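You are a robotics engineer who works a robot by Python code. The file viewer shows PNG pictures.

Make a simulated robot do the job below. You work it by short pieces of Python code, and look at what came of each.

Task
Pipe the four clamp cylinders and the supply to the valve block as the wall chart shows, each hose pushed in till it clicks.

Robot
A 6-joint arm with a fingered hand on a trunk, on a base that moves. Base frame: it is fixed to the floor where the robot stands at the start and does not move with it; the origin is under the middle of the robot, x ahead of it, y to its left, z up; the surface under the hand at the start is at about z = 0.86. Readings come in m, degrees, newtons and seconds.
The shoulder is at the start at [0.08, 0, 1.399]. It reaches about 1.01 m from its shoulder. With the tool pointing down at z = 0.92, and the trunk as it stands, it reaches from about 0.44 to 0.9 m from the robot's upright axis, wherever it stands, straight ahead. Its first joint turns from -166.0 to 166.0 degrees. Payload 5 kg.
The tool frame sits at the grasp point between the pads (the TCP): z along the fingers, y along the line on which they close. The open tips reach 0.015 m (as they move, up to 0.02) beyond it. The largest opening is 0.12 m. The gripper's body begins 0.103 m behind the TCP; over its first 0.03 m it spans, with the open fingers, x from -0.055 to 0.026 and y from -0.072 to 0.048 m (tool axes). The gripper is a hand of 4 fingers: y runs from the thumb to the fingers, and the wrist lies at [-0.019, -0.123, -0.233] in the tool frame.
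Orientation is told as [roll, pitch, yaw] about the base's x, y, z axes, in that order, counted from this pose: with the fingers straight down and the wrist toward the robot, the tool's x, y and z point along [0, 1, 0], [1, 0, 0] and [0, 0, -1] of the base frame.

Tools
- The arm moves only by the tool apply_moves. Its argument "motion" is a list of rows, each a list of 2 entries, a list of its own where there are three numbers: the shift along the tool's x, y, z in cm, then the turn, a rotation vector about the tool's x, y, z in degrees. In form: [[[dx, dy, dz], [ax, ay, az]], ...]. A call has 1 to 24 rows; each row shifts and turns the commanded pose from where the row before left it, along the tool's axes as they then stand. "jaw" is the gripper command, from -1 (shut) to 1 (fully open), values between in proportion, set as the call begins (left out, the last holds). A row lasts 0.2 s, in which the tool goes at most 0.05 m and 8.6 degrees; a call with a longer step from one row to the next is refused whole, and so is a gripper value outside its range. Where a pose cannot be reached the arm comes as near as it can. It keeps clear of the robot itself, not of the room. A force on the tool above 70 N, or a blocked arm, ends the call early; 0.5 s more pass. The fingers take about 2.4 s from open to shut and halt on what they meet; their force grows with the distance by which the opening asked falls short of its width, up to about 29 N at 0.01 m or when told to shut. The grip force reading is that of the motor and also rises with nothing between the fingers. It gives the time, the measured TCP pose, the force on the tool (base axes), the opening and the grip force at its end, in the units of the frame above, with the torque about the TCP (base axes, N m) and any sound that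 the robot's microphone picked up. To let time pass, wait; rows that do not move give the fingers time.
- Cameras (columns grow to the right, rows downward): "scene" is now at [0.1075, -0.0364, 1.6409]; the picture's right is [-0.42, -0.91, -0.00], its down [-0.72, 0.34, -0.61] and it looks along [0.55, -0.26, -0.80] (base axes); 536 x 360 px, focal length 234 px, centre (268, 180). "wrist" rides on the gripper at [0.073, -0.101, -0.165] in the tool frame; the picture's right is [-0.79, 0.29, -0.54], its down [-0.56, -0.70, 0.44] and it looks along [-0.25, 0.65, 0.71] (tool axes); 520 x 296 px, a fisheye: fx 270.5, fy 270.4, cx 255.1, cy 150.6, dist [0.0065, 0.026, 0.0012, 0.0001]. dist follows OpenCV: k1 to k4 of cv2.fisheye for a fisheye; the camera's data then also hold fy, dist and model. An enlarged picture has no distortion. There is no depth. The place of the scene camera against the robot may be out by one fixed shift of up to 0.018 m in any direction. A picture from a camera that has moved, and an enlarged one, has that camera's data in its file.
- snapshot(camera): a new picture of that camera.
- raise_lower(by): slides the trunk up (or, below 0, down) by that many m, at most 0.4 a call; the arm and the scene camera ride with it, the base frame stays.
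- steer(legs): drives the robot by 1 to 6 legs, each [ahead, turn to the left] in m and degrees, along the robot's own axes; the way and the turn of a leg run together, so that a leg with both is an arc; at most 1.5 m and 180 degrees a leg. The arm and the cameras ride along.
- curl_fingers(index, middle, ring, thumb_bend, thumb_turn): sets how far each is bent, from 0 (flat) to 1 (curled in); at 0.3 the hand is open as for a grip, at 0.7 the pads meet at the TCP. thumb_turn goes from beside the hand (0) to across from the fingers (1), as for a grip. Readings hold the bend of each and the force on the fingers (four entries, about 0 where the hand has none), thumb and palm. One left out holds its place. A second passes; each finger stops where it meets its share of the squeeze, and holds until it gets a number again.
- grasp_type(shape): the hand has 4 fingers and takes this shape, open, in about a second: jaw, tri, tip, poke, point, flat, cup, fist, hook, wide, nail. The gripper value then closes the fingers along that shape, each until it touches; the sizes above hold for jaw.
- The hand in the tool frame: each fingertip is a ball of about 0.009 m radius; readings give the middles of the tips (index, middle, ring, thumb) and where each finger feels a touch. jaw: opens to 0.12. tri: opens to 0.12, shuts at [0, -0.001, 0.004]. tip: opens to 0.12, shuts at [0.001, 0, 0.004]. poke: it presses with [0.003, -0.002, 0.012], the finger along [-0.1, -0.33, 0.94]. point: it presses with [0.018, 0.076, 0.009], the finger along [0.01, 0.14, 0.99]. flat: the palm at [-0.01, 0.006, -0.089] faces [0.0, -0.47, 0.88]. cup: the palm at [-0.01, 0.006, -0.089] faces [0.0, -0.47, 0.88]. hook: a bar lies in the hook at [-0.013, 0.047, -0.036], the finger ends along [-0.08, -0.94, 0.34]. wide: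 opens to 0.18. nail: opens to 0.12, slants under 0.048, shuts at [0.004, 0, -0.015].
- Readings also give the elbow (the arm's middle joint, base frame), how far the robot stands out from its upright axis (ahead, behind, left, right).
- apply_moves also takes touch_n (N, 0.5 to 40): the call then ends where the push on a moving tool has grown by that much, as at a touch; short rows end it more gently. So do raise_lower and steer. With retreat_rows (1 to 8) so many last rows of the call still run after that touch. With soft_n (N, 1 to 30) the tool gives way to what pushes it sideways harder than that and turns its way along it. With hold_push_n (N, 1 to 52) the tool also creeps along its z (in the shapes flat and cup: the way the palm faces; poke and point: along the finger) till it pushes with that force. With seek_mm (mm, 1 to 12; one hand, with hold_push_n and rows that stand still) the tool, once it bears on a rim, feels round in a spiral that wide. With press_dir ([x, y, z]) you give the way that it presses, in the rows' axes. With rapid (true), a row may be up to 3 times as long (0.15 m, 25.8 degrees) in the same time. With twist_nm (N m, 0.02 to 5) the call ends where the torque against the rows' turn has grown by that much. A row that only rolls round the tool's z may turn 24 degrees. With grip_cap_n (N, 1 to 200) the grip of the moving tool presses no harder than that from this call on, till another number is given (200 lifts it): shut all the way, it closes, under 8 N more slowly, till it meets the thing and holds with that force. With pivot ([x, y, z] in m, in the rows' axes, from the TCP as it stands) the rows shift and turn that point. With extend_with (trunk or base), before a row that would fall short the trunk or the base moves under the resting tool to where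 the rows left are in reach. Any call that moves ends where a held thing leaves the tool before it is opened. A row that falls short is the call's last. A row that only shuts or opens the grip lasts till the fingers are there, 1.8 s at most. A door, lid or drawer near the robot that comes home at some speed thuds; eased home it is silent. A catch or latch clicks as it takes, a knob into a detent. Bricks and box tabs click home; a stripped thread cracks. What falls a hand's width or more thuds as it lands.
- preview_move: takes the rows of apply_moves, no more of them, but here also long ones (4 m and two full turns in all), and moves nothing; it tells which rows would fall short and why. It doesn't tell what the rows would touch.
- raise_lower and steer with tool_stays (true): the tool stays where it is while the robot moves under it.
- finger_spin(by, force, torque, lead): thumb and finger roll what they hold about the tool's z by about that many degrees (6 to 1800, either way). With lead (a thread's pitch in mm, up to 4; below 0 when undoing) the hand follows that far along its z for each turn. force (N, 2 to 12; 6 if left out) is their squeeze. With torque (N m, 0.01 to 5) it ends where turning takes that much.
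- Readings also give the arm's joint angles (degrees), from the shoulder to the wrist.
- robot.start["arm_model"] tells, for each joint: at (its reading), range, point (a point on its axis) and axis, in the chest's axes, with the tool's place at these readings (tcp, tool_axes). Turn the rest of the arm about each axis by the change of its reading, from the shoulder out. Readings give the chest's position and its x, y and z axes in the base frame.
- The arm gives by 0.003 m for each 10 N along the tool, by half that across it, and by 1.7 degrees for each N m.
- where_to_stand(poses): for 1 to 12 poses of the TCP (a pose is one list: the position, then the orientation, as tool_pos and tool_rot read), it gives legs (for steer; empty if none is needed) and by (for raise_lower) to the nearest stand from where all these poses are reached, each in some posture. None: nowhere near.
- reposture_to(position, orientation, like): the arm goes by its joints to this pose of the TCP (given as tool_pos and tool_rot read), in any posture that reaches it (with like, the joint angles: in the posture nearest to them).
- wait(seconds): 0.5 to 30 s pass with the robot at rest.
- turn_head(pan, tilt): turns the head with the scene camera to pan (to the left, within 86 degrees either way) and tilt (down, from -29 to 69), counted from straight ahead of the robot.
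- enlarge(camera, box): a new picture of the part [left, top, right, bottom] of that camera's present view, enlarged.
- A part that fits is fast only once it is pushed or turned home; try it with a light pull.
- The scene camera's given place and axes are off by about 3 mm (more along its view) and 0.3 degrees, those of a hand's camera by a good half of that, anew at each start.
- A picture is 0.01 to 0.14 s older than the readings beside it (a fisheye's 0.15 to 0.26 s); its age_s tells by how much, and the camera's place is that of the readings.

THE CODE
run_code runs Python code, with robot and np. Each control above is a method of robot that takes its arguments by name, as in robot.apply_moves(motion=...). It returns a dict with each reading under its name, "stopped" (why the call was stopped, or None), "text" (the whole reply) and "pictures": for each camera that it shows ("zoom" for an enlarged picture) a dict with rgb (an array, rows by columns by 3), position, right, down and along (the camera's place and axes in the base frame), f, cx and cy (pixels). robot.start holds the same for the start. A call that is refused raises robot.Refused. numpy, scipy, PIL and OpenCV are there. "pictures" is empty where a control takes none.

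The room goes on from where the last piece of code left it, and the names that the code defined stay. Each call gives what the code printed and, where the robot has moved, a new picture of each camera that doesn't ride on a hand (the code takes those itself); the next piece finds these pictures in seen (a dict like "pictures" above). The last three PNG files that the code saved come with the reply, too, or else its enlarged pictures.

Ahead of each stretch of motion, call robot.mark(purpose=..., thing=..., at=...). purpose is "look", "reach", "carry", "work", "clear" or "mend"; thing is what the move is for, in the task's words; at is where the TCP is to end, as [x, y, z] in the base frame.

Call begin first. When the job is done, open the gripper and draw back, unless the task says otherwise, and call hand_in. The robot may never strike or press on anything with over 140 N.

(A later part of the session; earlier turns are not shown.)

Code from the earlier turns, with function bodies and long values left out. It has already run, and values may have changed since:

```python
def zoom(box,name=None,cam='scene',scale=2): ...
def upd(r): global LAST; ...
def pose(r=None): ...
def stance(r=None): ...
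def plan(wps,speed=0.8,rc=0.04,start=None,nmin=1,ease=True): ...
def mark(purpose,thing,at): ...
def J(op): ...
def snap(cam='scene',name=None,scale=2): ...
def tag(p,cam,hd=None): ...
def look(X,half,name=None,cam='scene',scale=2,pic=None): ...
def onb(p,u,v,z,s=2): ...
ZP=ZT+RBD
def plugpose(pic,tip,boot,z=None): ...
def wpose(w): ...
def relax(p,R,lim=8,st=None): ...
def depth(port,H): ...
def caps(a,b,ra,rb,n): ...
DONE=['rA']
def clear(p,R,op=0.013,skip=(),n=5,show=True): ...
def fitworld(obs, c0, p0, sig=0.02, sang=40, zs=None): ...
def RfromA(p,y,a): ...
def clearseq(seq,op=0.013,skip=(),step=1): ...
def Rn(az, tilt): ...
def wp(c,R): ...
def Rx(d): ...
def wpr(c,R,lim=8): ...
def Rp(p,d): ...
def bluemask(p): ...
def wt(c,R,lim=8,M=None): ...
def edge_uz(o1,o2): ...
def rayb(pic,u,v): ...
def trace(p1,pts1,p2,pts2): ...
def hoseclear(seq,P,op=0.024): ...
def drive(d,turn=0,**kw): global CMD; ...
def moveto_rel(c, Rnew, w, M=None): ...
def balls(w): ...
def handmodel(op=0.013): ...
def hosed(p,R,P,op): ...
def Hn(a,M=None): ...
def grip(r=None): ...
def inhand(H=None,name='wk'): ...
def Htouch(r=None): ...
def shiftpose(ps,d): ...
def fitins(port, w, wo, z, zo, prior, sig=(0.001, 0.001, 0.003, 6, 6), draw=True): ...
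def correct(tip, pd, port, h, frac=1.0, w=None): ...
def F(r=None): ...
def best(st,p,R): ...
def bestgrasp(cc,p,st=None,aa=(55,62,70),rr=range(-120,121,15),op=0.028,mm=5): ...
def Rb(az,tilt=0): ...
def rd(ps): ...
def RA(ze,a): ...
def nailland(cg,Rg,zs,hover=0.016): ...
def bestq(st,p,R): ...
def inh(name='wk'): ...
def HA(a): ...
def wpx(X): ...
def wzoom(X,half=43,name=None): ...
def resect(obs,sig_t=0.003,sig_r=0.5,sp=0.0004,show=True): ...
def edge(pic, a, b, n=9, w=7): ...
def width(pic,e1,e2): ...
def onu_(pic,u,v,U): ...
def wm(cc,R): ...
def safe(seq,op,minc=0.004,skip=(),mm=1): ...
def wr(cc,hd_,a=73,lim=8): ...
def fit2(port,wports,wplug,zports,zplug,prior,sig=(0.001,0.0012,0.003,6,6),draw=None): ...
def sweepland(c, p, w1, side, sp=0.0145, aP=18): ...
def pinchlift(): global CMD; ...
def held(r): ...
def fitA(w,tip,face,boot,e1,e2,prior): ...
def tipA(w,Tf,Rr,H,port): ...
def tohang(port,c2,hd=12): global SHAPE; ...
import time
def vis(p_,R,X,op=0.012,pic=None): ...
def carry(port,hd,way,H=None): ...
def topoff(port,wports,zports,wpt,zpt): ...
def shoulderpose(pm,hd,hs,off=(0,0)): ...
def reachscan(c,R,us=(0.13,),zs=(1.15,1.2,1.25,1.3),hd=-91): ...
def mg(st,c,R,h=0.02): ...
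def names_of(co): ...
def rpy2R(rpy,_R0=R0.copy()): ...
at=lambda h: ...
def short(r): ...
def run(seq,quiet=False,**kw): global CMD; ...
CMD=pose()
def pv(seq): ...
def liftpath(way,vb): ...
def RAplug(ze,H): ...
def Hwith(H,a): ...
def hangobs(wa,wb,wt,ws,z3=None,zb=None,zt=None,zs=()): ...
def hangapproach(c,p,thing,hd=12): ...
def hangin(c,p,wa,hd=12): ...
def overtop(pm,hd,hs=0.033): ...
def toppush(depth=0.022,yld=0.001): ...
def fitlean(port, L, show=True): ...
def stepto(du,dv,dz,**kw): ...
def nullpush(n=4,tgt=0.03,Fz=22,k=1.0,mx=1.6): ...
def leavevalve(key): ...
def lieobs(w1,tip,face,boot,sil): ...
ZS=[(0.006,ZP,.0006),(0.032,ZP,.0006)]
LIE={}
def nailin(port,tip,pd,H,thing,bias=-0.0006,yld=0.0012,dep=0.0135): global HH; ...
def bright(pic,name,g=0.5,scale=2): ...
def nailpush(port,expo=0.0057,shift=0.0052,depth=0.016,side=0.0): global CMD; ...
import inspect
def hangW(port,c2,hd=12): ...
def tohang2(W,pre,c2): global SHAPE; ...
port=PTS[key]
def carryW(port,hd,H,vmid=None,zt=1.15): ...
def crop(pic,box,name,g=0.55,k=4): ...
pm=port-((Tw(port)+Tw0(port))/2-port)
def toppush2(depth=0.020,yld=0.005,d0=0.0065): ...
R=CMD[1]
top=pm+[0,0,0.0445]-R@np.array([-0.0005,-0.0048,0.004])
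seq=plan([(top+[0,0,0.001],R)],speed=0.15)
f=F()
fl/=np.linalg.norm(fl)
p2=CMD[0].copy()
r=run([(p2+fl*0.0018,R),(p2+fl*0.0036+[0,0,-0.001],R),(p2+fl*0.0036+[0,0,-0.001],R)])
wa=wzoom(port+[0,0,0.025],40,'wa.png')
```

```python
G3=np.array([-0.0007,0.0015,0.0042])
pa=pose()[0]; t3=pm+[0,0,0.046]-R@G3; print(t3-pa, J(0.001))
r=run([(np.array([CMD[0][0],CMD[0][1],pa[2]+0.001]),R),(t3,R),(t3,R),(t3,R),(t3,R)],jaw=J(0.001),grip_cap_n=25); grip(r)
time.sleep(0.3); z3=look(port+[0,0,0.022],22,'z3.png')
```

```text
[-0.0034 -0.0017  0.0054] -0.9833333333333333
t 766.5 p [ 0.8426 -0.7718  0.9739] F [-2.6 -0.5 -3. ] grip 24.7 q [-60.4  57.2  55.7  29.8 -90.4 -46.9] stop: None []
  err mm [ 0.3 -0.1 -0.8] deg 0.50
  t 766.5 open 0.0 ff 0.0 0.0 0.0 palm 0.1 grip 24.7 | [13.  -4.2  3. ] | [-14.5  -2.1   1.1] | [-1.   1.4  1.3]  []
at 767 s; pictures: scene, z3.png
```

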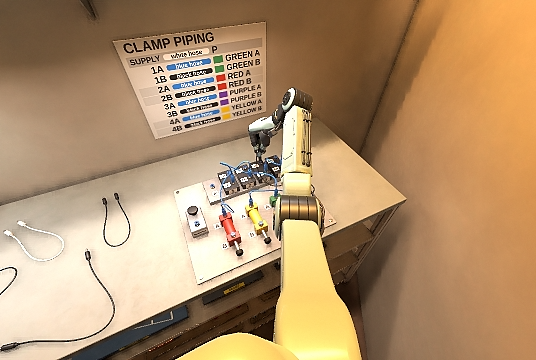

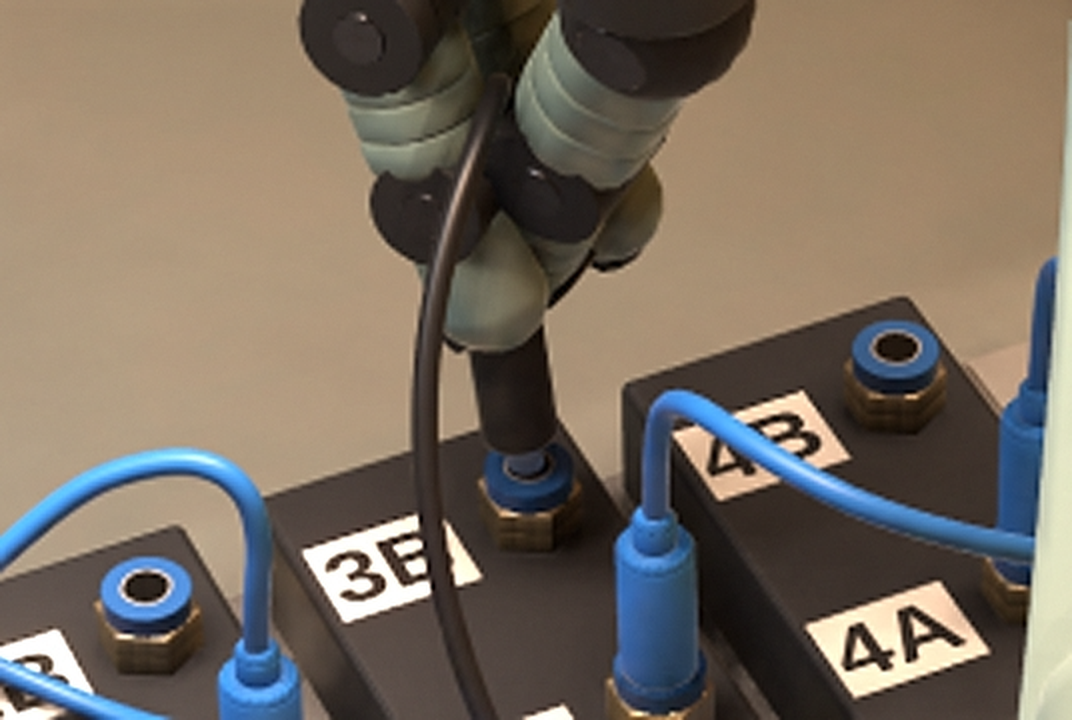

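```python
t3b=t3+[0,0,-0.001]
r=run([(t3b,R)]*5,jaw=J(0.004)); grip(r)
time.sleep(0.3); z3=look(port+[0,0,0.022],22,'z3.png'); w4=tag(snap('wrist'),'wrist'); wa=wzoom(port+[0,0,0.025],40,'wa.png'); bright(wa,'wa.png',0.5)
```

```text
t 769.2 p [ 0.843  -0.7713  0.9731] F [-1.8 -1.9 -2.1] grip 0.2 q [-60.4  57.1  55.7  29.8 -90.2 -46.9] stop: None []
  err mm [ 0.8  0.5 -0.6] deg 0.55
  t 769.2 open 3.2 ff 0.0 0.1 0.1 palm 0.0 grip 0.2 | [11.1  3.7  1.5] | [-12.2   0.5   0.1] | [ 0.3  0.9 -1. ]  []
at 770 s; pictures: scene, z3.png, wa.png
```

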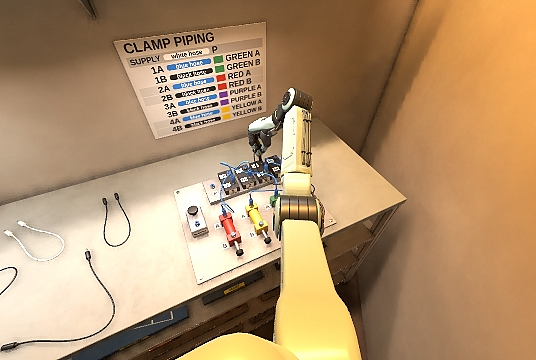

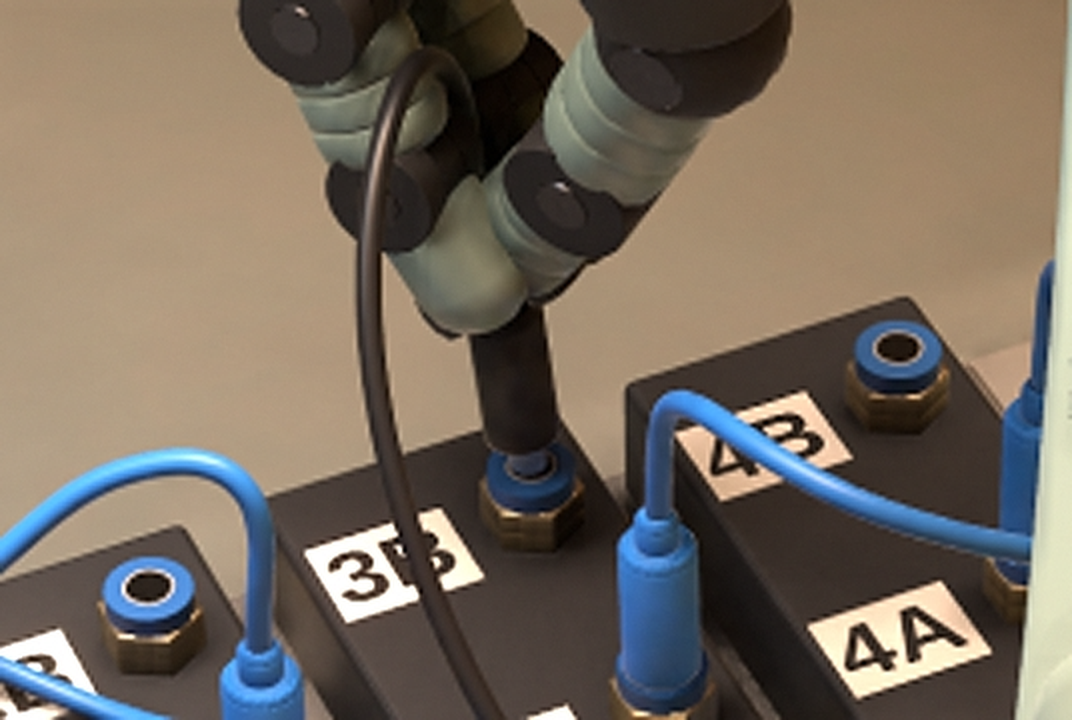

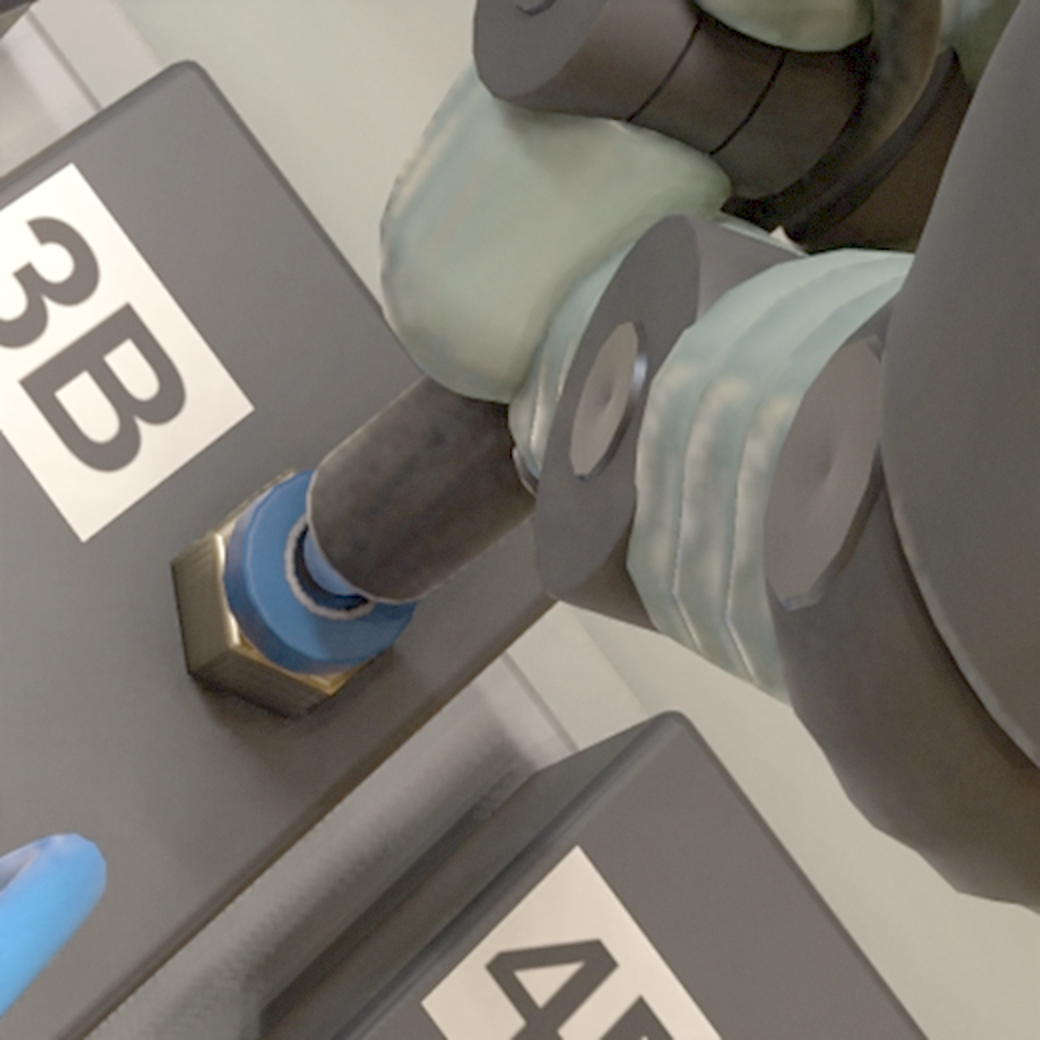

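```python
r=run([(t3b+[0,0,-0.001],R)]*4,jaw=J(0.02)); grip(r)
time.sleep(0.3); z3=look(port+[0,0,0.022],22,'z3.png'); w4=tag(snap('wrist'),'wrist'); wa=wzoom(port+[0,0,0.025],40,'wa.png'); bright(wa,'wa.png',0.5)
```

```text
t 771.6 p [ 0.8447 -0.7706  0.9727] F [0.3 0.9 1. ] grip 0.0 q [-60.4  57.1  55.6  29.8 -90.1 -47. ] stop: None []
  err mm [2.4 1.1 0. ] deg 0.55
  t 771.6 open 19.6 ff 0.0 0.2 0.0 palm 0.0 grip 0.0 | [10.5 18.6  5.2] | [-12.3  20.2   5.6] | [ -0.4 -19.7   4.5]  []
at 772 s; pictures: scene, z3.png, wa.png
```

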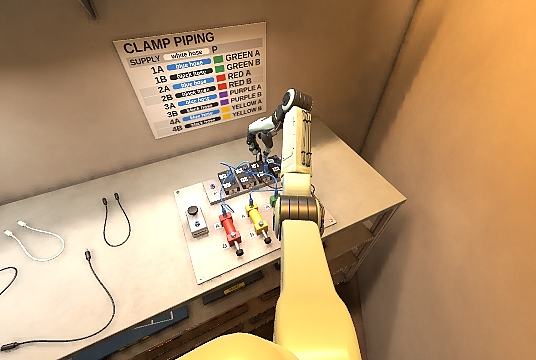

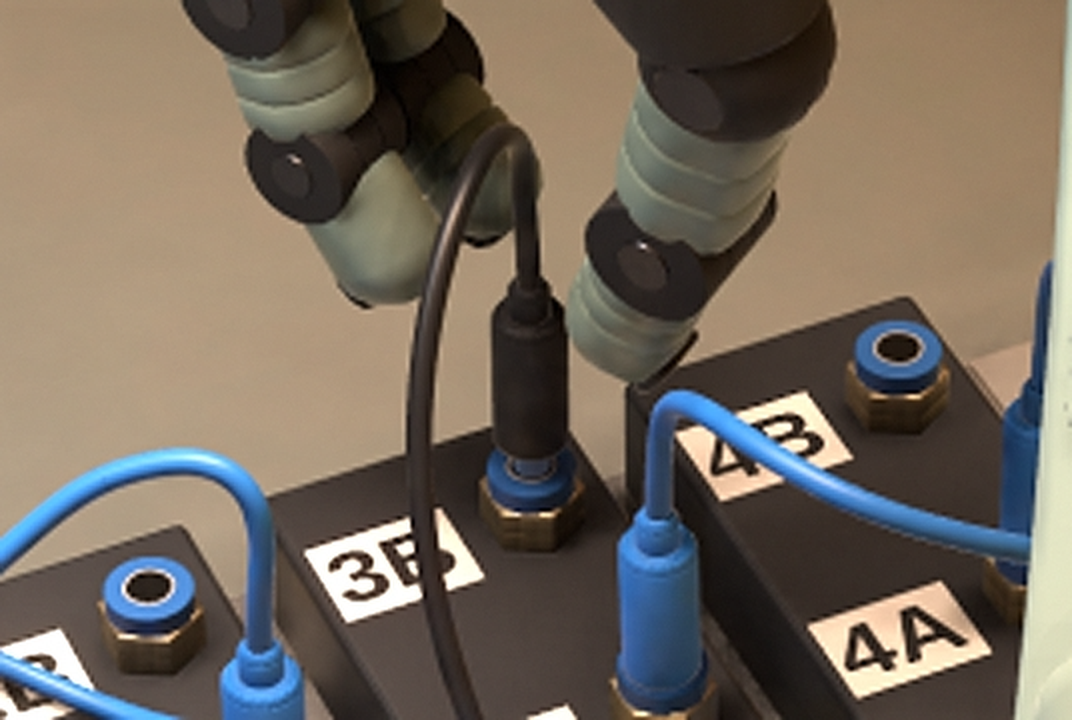

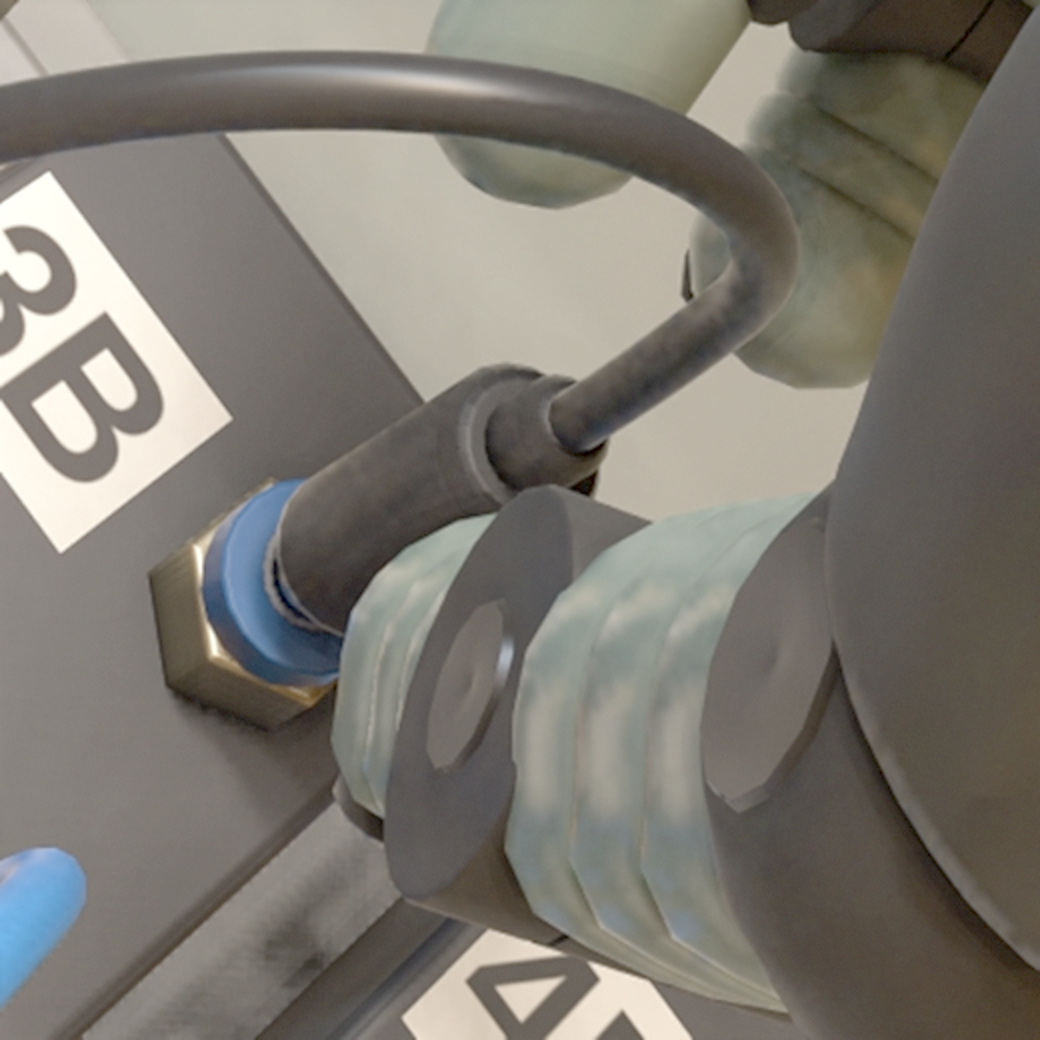

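```python
NT=np.array([0.0042,-0.0016,-0.0154])
mark('mend','black hose into valve port 3B',pm+[0,0,0.032])
up=(pm+[0,0,0.105]-R@np.array([0.002,0,0]),R)
r=run(plan([up],speed=0.5),quiet=True)
upd(robot.grasp_type(shape='nail')); SHAPE='nail'
tg=(pm+[0,0,0.047]-R@NT,R); print(tg[0]-CMD[0])
p0_=CMD[0].copy(); ts=[0,0,0.05,0.12,0.22,0.35,0.5,0.65,0.8,0.92,1,1]
seq=[(p0_+(tg[0]-p0_)*t,R) for t in ts]; safe(seq,0.024,minc=0.004)
r=run(seq,jaw=J(0.024)); grip(r); time.sleep(0.3)
z3=look(port+[0,0,0.022],22,'z3.png'); w4=tag(snap('wrist'),'wrist'); wa=wzoom(port+[0,0,0.025],45,'wa.png'); bright(wa,'wa.png',0.5)
```

```text
[ 0.0022 -0.0008 -0.0735]
{'n': 12, 'margin': 20.2, 'err': 0.0, 'step': 1.1, 'elbowz': 1.11, 'wristz': 1.262, 'wall': 0.363, 'q': array([-60.1,  57. ,  52.7,  30.3, -87.6, -48.8])}
  min clearance 14 mm ttip-3Aplug at row 10 of 12
t 778.3 p [ 0.8471 -0.7724  0.9563] F [0.6 0.4 0.2] grip 0.1 q [-60.5  57.1  52.6  29.9 -87.5 -48.4] stop: None []
  err mm [0.2 1.8 0.4] deg 0.55
  t 778.3 open 24.8 ff 0.1 0.1 0.1 palm 0.0 grip 0.1 | [  4.4  21.2 -14. ] | [  3.5 -22.7 -16.7]  []
at 778 s; pictures: scene, z3.png, wa.png
```

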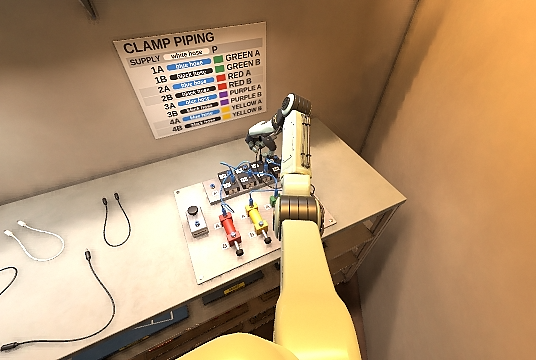

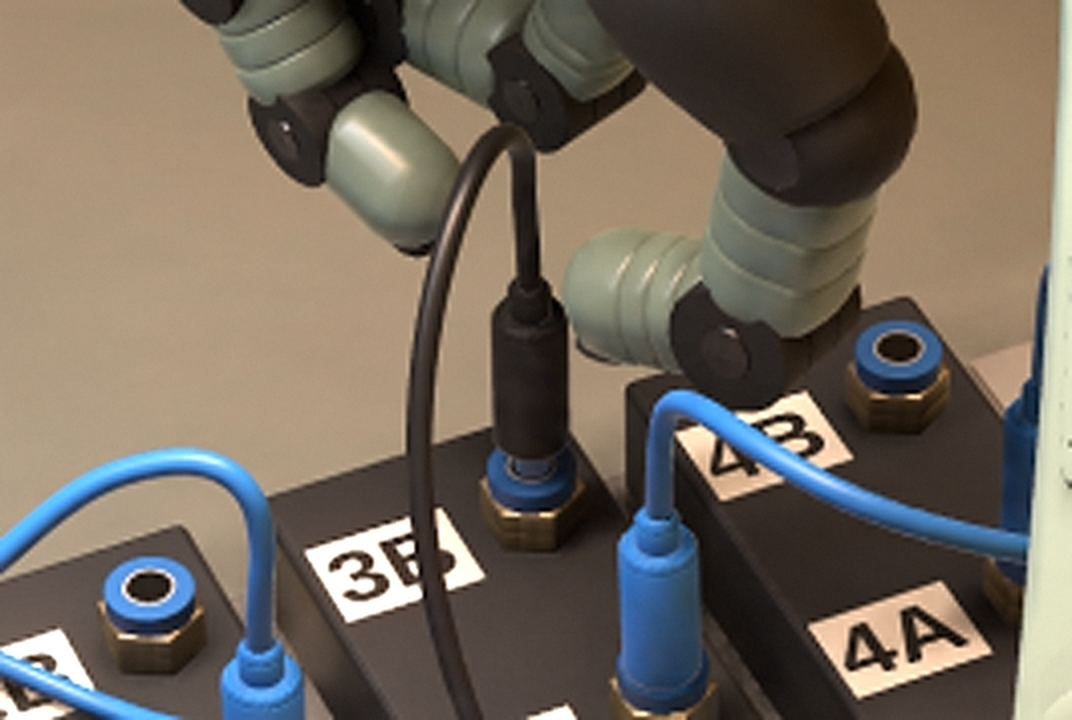

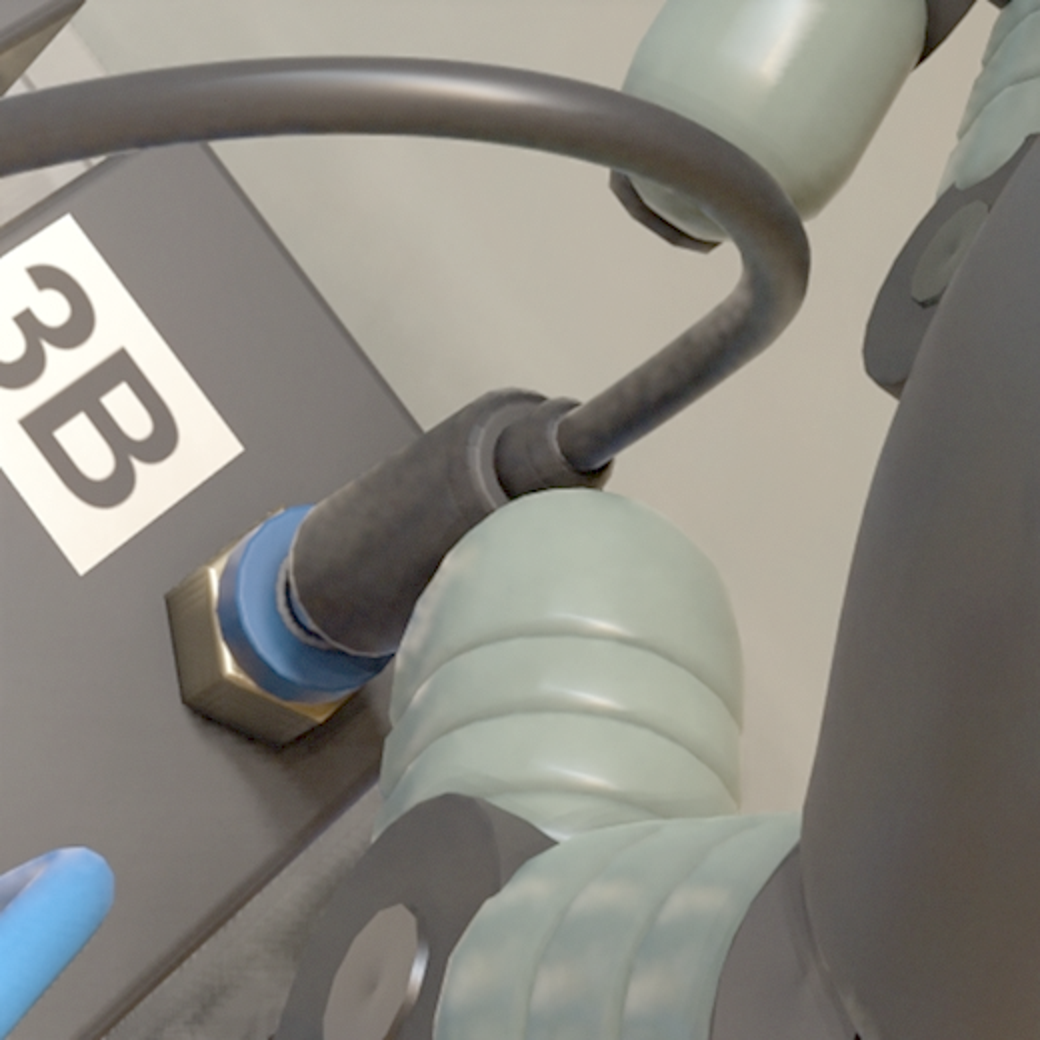

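```python
c_,p_=fitworld(hangobs(wa,(586,437),None,[(330,496),(470,406),(520,510)],z3,(528,283),None,[(492,330),(494,420),(567,330),(568,420)])+[(z3,'pt',532,467,0.039)],port+[0,0,0.021],[0,0,-1.],sig=0.003,sang=4)
P_,R_=wpose(wa); top_=c_-p_*0.018; print('boot top in tool',R_.T@(top_-P_)*1000, 'port',port,'pm',pm)
```

```text
C [ 0.8497 -0.7733  0.9406] p [ 0.0186  0.0064 -0.9998] az 18.9 el -88.9 sd mm [1.5 0.7 1.7] deg [0.4 1. ] maxres 14.6
boot top in tool [-0.2654  2.4317 -2.5793] port [ 0.8453 -0.7737  0.926 ] pm [ 0.8438 -0.7716  0.9245]
at 778 s; pictures: none, as the robot has not moved
```

```python
c_,p_=fitworld(hangobs(wa,(586,437),None,[(330,496),(470,406)],z3,(528,283),None,[(492,330),(494,420),(567,330),(568,420)])+[(z3,'pt',532,467,0.039)],port+[0,0,0.021],[0,0,-1.],sig=0.003,sang=4)
P_,R_=wpose(wa); top_=c_-p_*0.018; print('boot top in tool',R_.T@(top_-P_)*1000, P_, pose()[0])
o,d=rayb(wa,586,437); X=o+d*(pm[2]+0.039-o[2])/d[2]; print(X,R_.T@(X-P_)*1000)
```

```text
C [ 0.8432 -0.7721  0.948 ] p [ 0.0057  0.0115 -0.9999] az 63.6 el -89.3 sd mm [1.5 0.7 1.8] deg [0.5 1.1] maxres 0.9
boot top in tool [ 3.6341 -2.877  -9.8436] [ 0.847  -0.7741  0.956 ] [ 0.8471 -0.7724  0.9563]
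[ 0.8437 -0.7722  0.9635] [ 3.3623 -2.2224 -7.3494]
at 778 s; pictures: none, as the robot has not moved
```

```python
mark('work','black hose into valve port 3B',CMD[0]+[0,0,-0.014])
tg=(CMD[0]-R[:,1]*0.0005-R[:,0]*0.0005+[0,0,-0.002],R)
r=run([tg]*4,jaw=-1,grip_cap_n=10,quiet=True); grip(r); print(F(r))
p2=CMD[0].copy(); za=pose()[0][2]
r=run([(p2+[0,0,-d],R) for d in np.linspace(0,0.010,6)[1:]],touch_n=12); grip(r); print(F(r),'descended',za-pose()[0][2]); time.sleep(0.3)
z3=look(port+[0,0,0.022],22,'z3.png'); w4=tag(snap('wrist'),'wrist'); wa=wzoom(port+[0,0,0.025],45,'wa.png'); bright(wa,'wa.png',0.5)
```

```text
t 779.6 open 0.2 ff 0.0 0.0 0.1 palm 0.0 grip 0.1 | [  6.3   7.  -14.2] | [  2.6 -12.9 -16.1]  []
[-0.4  0.1 -0.1]
t 781.1 p [ 0.8484 -0.7751  0.9489] F [ 1.2 -0.3  9.1] grip 10.2 q [-60.3  57.1  51.4  30.1 -86.3 -49.3] stop: None []
  err mm [ 1.8 -0.2  5. ] deg 0.32
  t 781.1 open 0.1 ff 3.1 0.0 0.0 palm 0.0 grip 10.2 | [  5.9   6.  -14.5] d [ 3.6 -5.   7.1] | [  3.9 -10.6 -17.8]  []
[ 1.2 -0.3  9.1] descended 0.0039000000000000146
at 781 s; pictures: scene, z3.png, wa.png
```

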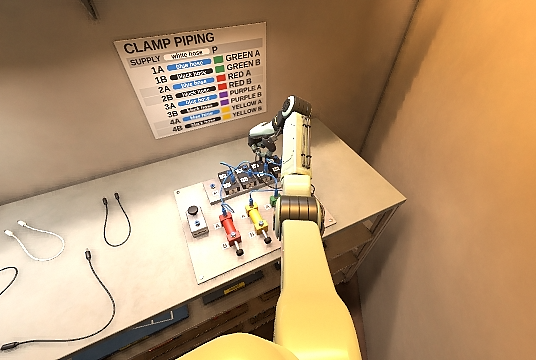

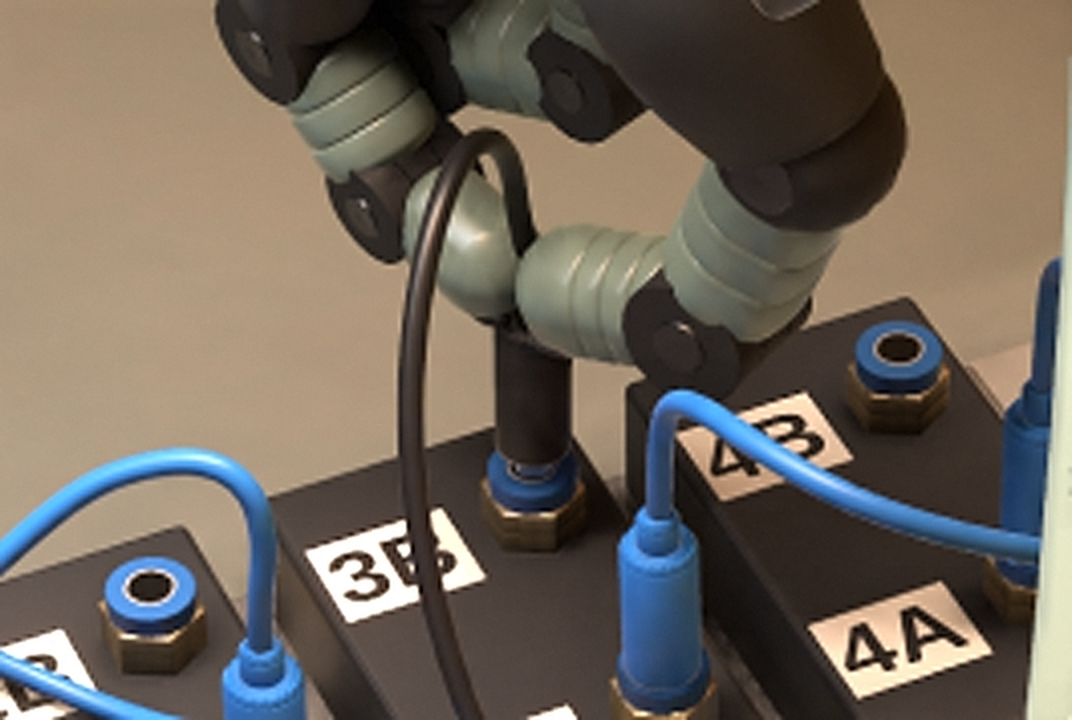

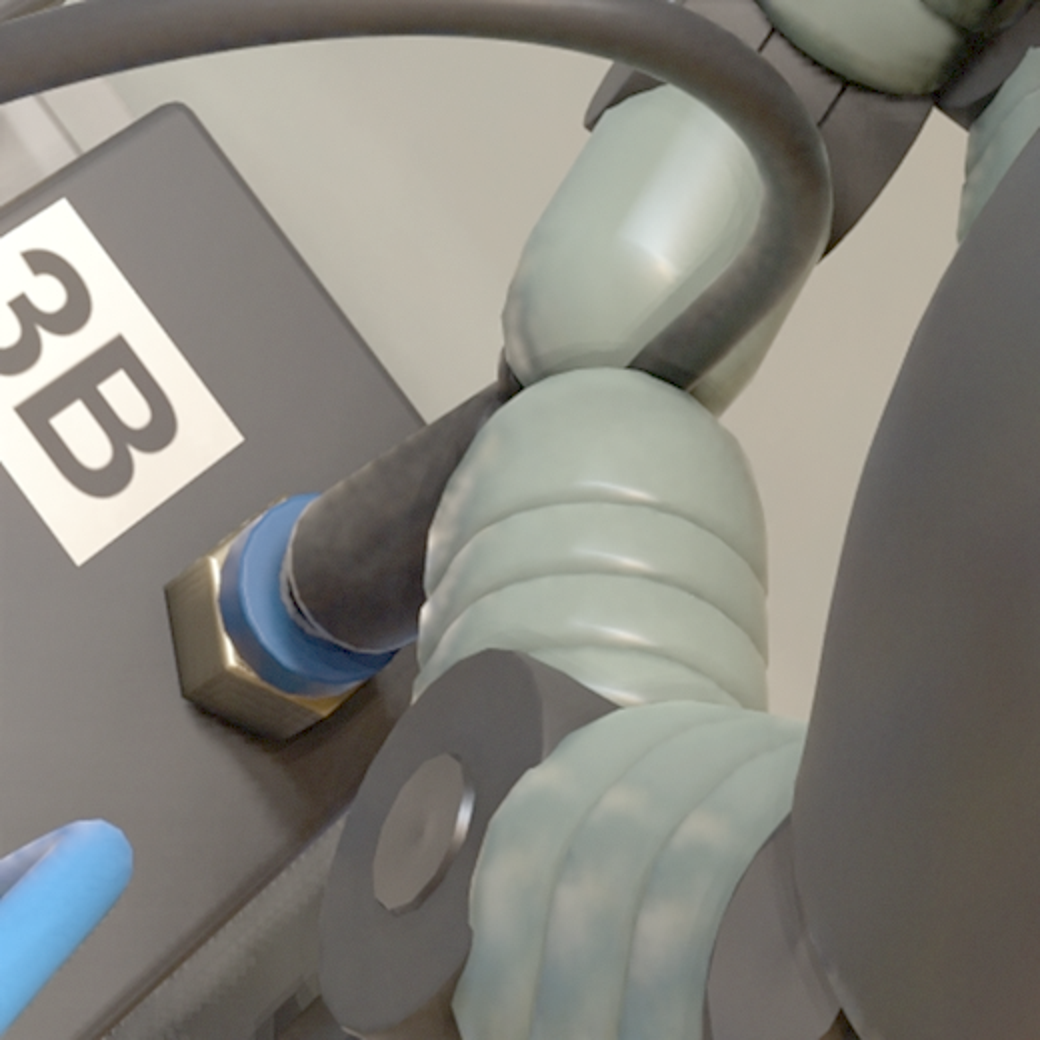

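```python
p2=CMD[0].copy(); za=pose()[0][2]
r=run([(p2+[0.0008*t,-0.0002*t,-0.011*t],R) for t in np.linspace(0,1,7)[1:]],touch_n=16); grip(r); print(F(r),'descended',za-pose()[0][2]); time.sleep(0.3)
z3=look(port+[0,0,0.022],22,'z3.png')
```

```text
t 782.5 p [ 0.849  -0.7753  0.9433] F [-0.5  1.1 16.5] grip 10.4 q [-60.4  56.8  50.6  30.2 -85.3 -49.8] stop: None [('heard', 'snap')]
  err mm [ 1.6 -0.2 10.4] deg 0.34
  t 782.5 open 1.2 ff 7.6 0.0 2.5 palm 0.1 grip 10.4 | [  6.1   6.5 -15.8] d [ 2.4 -5.7  8.2] | [  4.1 -11.4 -18.6] d [-3.6  7.6 10.6]  [('heard', 'snap')]
[-0.5  1.1 16.5] descended 0.005599999999999938
at 783 s; pictures: scene, z3.png
```

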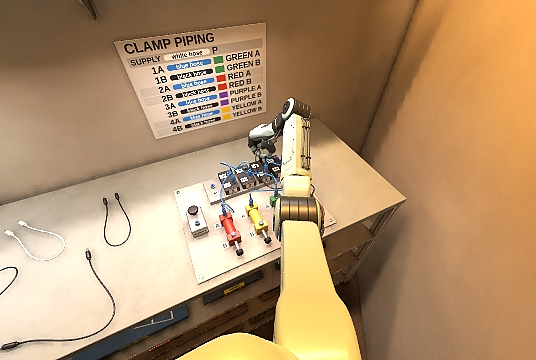

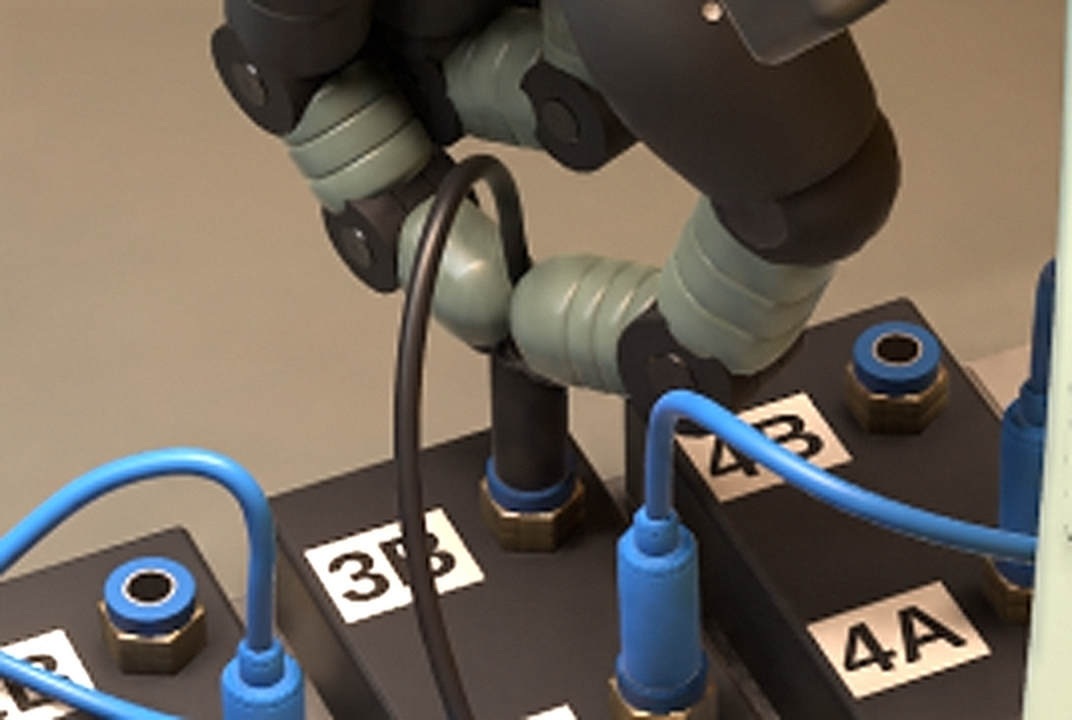

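```python
DONE.append('3B')
def tugleave(key,h=0.10):
    pa=pose()[0]; Rq=CMD[1]; p1=np.array([CMD[0][0],CMD[0][1],pa[2]])
    mark('work','light pull on hose end in '+key,p1+[0,0,0.006])
    r=run([(p1+[0,0,-0.004],Rq),(p1+[0,0,0.002],Rq),(p1+[0,0,0.006],Rq),(p1+[0,0,0.006],Rq)],quiet=True); print('pull',F(r))
    mark('clear','hose end in valve port '+key,p1+[0,0,h])
    r=run([(p1+[0,0,0.005],Rq),(p1+[0,0,0.006],Rq),(p1+[0,0,0.008],Rq)],jaw=J(0.024),quiet=True); grip(r)
    return p1,Rq
p1,Rq=tugleave('3B')
time.sleep(0.2); z3=look(port+[0,0,0.022],22,'z3.png')
s0=tag(snap('scene'),'scene'); zk=look(np.array([0.70,-0.07,ZP]),75,'zk.png')
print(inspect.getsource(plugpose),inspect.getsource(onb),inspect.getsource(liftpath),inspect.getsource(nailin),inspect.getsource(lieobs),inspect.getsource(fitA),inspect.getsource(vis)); print(LIE,ZS)
```

```text
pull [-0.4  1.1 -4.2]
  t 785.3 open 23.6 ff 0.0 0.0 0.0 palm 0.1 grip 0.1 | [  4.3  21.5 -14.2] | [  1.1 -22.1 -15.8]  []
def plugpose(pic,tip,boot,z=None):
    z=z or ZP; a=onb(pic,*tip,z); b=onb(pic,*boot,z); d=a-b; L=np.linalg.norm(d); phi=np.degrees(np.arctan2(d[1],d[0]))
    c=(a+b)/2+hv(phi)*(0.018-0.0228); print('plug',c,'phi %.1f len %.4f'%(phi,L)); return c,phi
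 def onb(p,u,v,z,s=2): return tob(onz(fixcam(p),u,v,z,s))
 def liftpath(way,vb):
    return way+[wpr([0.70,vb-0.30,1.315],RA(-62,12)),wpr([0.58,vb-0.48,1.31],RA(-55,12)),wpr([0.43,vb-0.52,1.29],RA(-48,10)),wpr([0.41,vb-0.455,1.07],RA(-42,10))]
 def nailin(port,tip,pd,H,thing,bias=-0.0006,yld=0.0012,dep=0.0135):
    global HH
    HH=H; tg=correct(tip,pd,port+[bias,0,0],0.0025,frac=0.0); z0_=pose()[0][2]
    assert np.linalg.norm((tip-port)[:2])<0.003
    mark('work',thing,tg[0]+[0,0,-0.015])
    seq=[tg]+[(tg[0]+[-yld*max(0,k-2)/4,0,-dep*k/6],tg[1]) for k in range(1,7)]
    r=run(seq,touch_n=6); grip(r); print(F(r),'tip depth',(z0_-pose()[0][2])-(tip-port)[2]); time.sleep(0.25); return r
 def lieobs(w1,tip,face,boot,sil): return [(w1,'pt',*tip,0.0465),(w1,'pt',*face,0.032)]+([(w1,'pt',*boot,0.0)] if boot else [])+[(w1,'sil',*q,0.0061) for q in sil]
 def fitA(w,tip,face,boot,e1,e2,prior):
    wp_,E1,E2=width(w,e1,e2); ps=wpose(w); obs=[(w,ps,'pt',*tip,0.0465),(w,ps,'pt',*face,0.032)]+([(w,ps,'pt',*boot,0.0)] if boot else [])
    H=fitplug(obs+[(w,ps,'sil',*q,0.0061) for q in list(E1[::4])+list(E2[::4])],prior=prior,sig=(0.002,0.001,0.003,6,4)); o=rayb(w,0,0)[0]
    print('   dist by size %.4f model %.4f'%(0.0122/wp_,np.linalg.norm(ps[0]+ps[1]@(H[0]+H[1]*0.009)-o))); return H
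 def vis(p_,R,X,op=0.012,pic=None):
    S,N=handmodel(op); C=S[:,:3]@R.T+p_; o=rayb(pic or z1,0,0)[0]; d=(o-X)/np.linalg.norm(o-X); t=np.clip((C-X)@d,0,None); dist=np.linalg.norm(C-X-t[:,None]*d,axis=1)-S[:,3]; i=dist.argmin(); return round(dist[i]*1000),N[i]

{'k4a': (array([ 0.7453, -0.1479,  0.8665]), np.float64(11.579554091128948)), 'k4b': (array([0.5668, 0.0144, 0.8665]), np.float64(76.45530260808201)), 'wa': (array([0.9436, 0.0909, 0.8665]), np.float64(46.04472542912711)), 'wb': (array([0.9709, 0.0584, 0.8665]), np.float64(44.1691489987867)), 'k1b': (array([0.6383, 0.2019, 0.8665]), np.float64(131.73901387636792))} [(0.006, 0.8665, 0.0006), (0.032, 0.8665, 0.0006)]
at 785 s; pictures: scene, z3.png, zk.png
```

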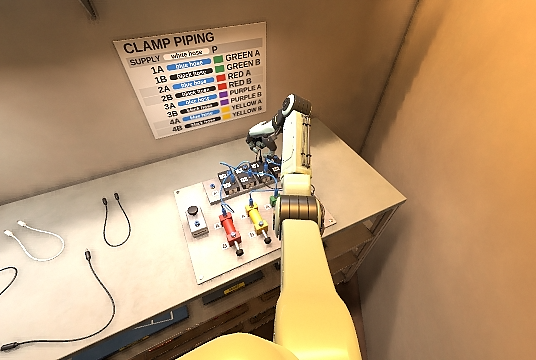

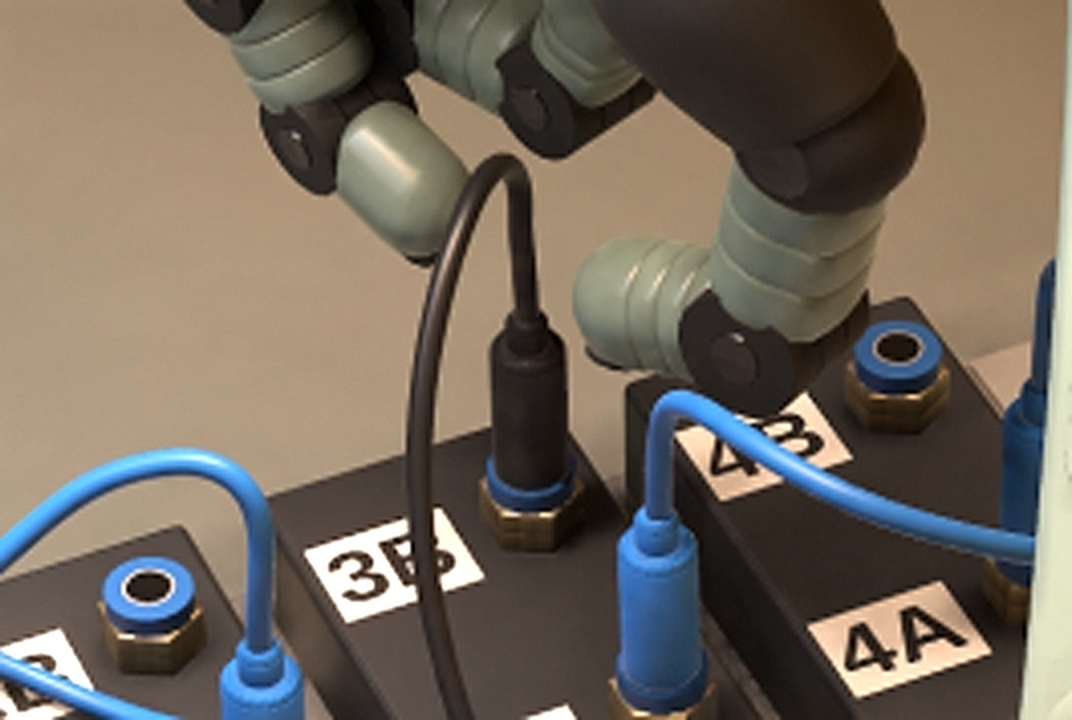

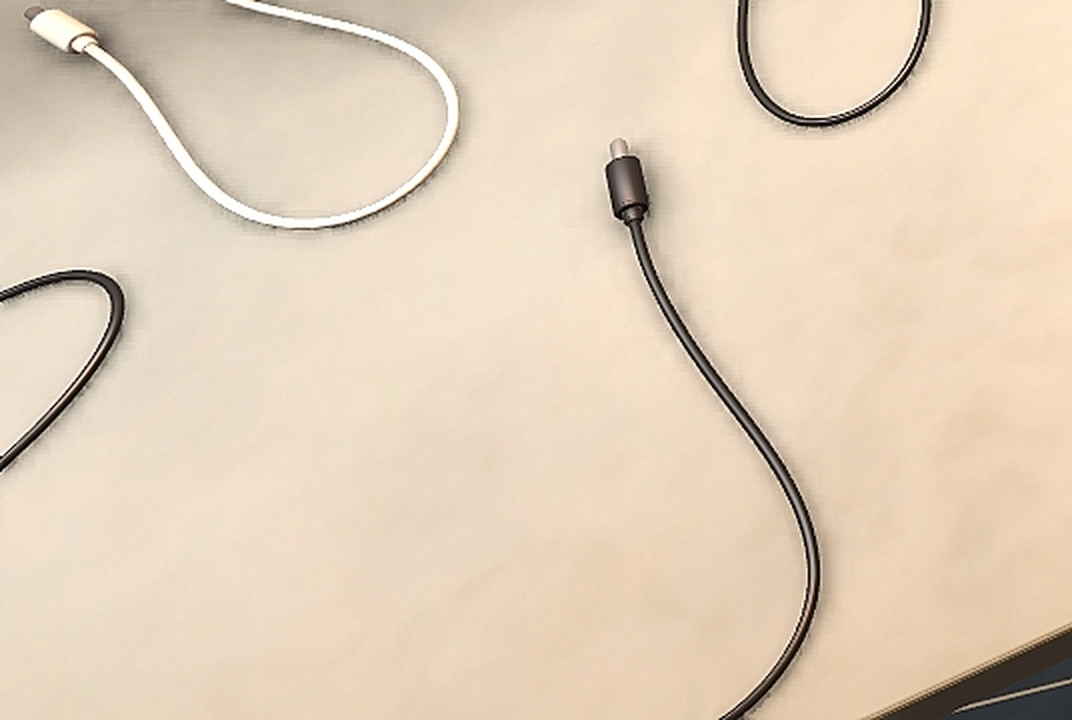

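```python
c,phi=plugpose(zk,(618,145),(634,220))
st=stance()
for dv in (0.15,0.2,0.25,0.3,0.35,0.4):
    s_=(st[0],c[1]+dv,st[2],st[3])
    print(dv,mg(s_,c,Rn(phi,-18),0.005),best(s_,*wp(c+[0,0,0.03],Rn(phi,-18))),[best(s_,*wp([c[0],c[1],z],R_)) and best(s_,*wp([c[0],c[1],z],R_))[0] for z,R_ in ((0.96,Rn(20,-12)),(1.12,Rn(40,12)),(1.29,Rn(90,50)),(1.34,RA(-62,14)))])
```

```text
plug [ 0.7459 -0.1414  0.8665] phi 10.5 len 0.0424
0.15 19 (16, array([-93.,  23., 101., -35., -99.,  76.])) [8, None, 3, 17]
0.2 22 (18, array([-87.,  23., 101., -33., -97.,  72.])) [10, None, 3, 17]
0.25 24 (21, array([-82.,  23., 100., -30., -94.,  68.])) [13, None, 4, 17]
0.3 27 (24, array([-76.,  24.,  98., -27., -91.,  64.])) [15, None, 5, 19]
0.35 30 (27, array([-71.,  26.,  95., -24., -88.,  60.])) [18, 1, 7, 21]
0.4 34 (30, array([-66.,  28.,  91., -21., -85.,  57.])) [21, 4, 10, 24]
at 785 s; pictures: none, as the robot has not moved
```

```python
vb=stance()[1]; dv=0.33
W=[(p1+[0,0,0.085],Rq),relax([0.76,vb-dv,1.10],Rn(35,-16))]
seq=plan(W,speed=0.8,rc=0.04); safe(seq,0.024,minc=0.004); pv(seq)
r=run(seq)
mark('reach','black hose (green B to 1B)',c)
r=drive(-(c[1]+dv-vb))
s0=tag(snap('scene'),'scene'); zk=look(c,40,'zk.png')
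```

```text
{'n': 16, 'margin': 7.9, 'err': 0.0, 'step': 7.3, 'elbowz': 1.027, 'wristz': 1.306, 'wall': 0.361, 'q': array([ -67.2,   42.8,  108.4,   -8.8, -107.1,   32.1])}
  min clearance 14 mm ttip-3Bplug at row 0 of 16
every row is in reach
t 788.8 p [ 0.7612 -0.7617  1.0985] F [0.3 1.3 0.4] grip 0.1 q [ -67.4   43.   108.    -9.  -106.9   32.3] stop: None []
  err mm [ 1.2  1.3 -1.5] deg 0.24
  stance [  0.132   0.188 -89.471   1.299] None t 792.5
at 792 s; pictures: scene, zk.png
```

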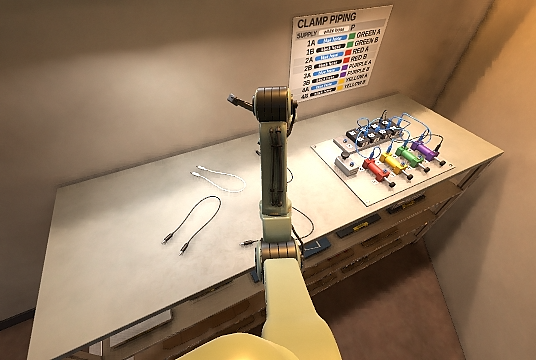

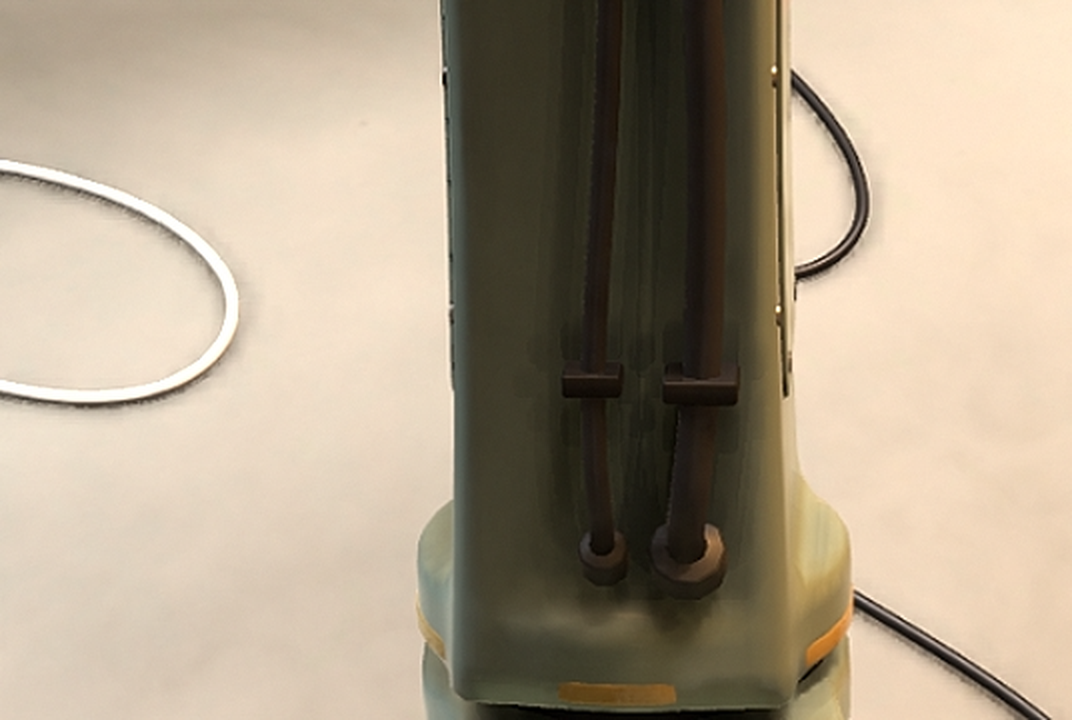

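```python
def pregrasp(c,phi,h=0.028):
    tg=wp(c+[0,0,h],Rn(phi,-18)); seq=plan([tg],speed=0.7); safe(seq,0.022,minc=0.004); pv(seq)
    r=run(seq+[seq[-1]],jaw=J(0.022)); time.sleep(0.35)
    return tag(zoom([185,140,325,280],'w1.png',cam='wrist'),'wrist')
w1=pregrasp(c,phi)
```

```text
{'n': 9, 'margin': 8.9, 'err': 0.0, 'step': 4.9, 'elbowz': 1.008, 'wristz': 1.296, 'wall': 0.473, 'q': array([-73.2,  26.2,  95.1, -25.2, -88.5,  62.5])}
  min clearance 24 mm ttip-table at row 8 of 9
every row is in reach
t 794.6 p [ 0.7497 -0.1455  0.8766] F [-0.3  0.1 -0.5] grip 0.1 q [-73.1  26.3  94.6 -25.2 -88.2  62.6] stop: None []
  err mm [ 1.9 -2.5 -1.6] deg 0.17
at 795 s; pictures: scene, w1.png
```

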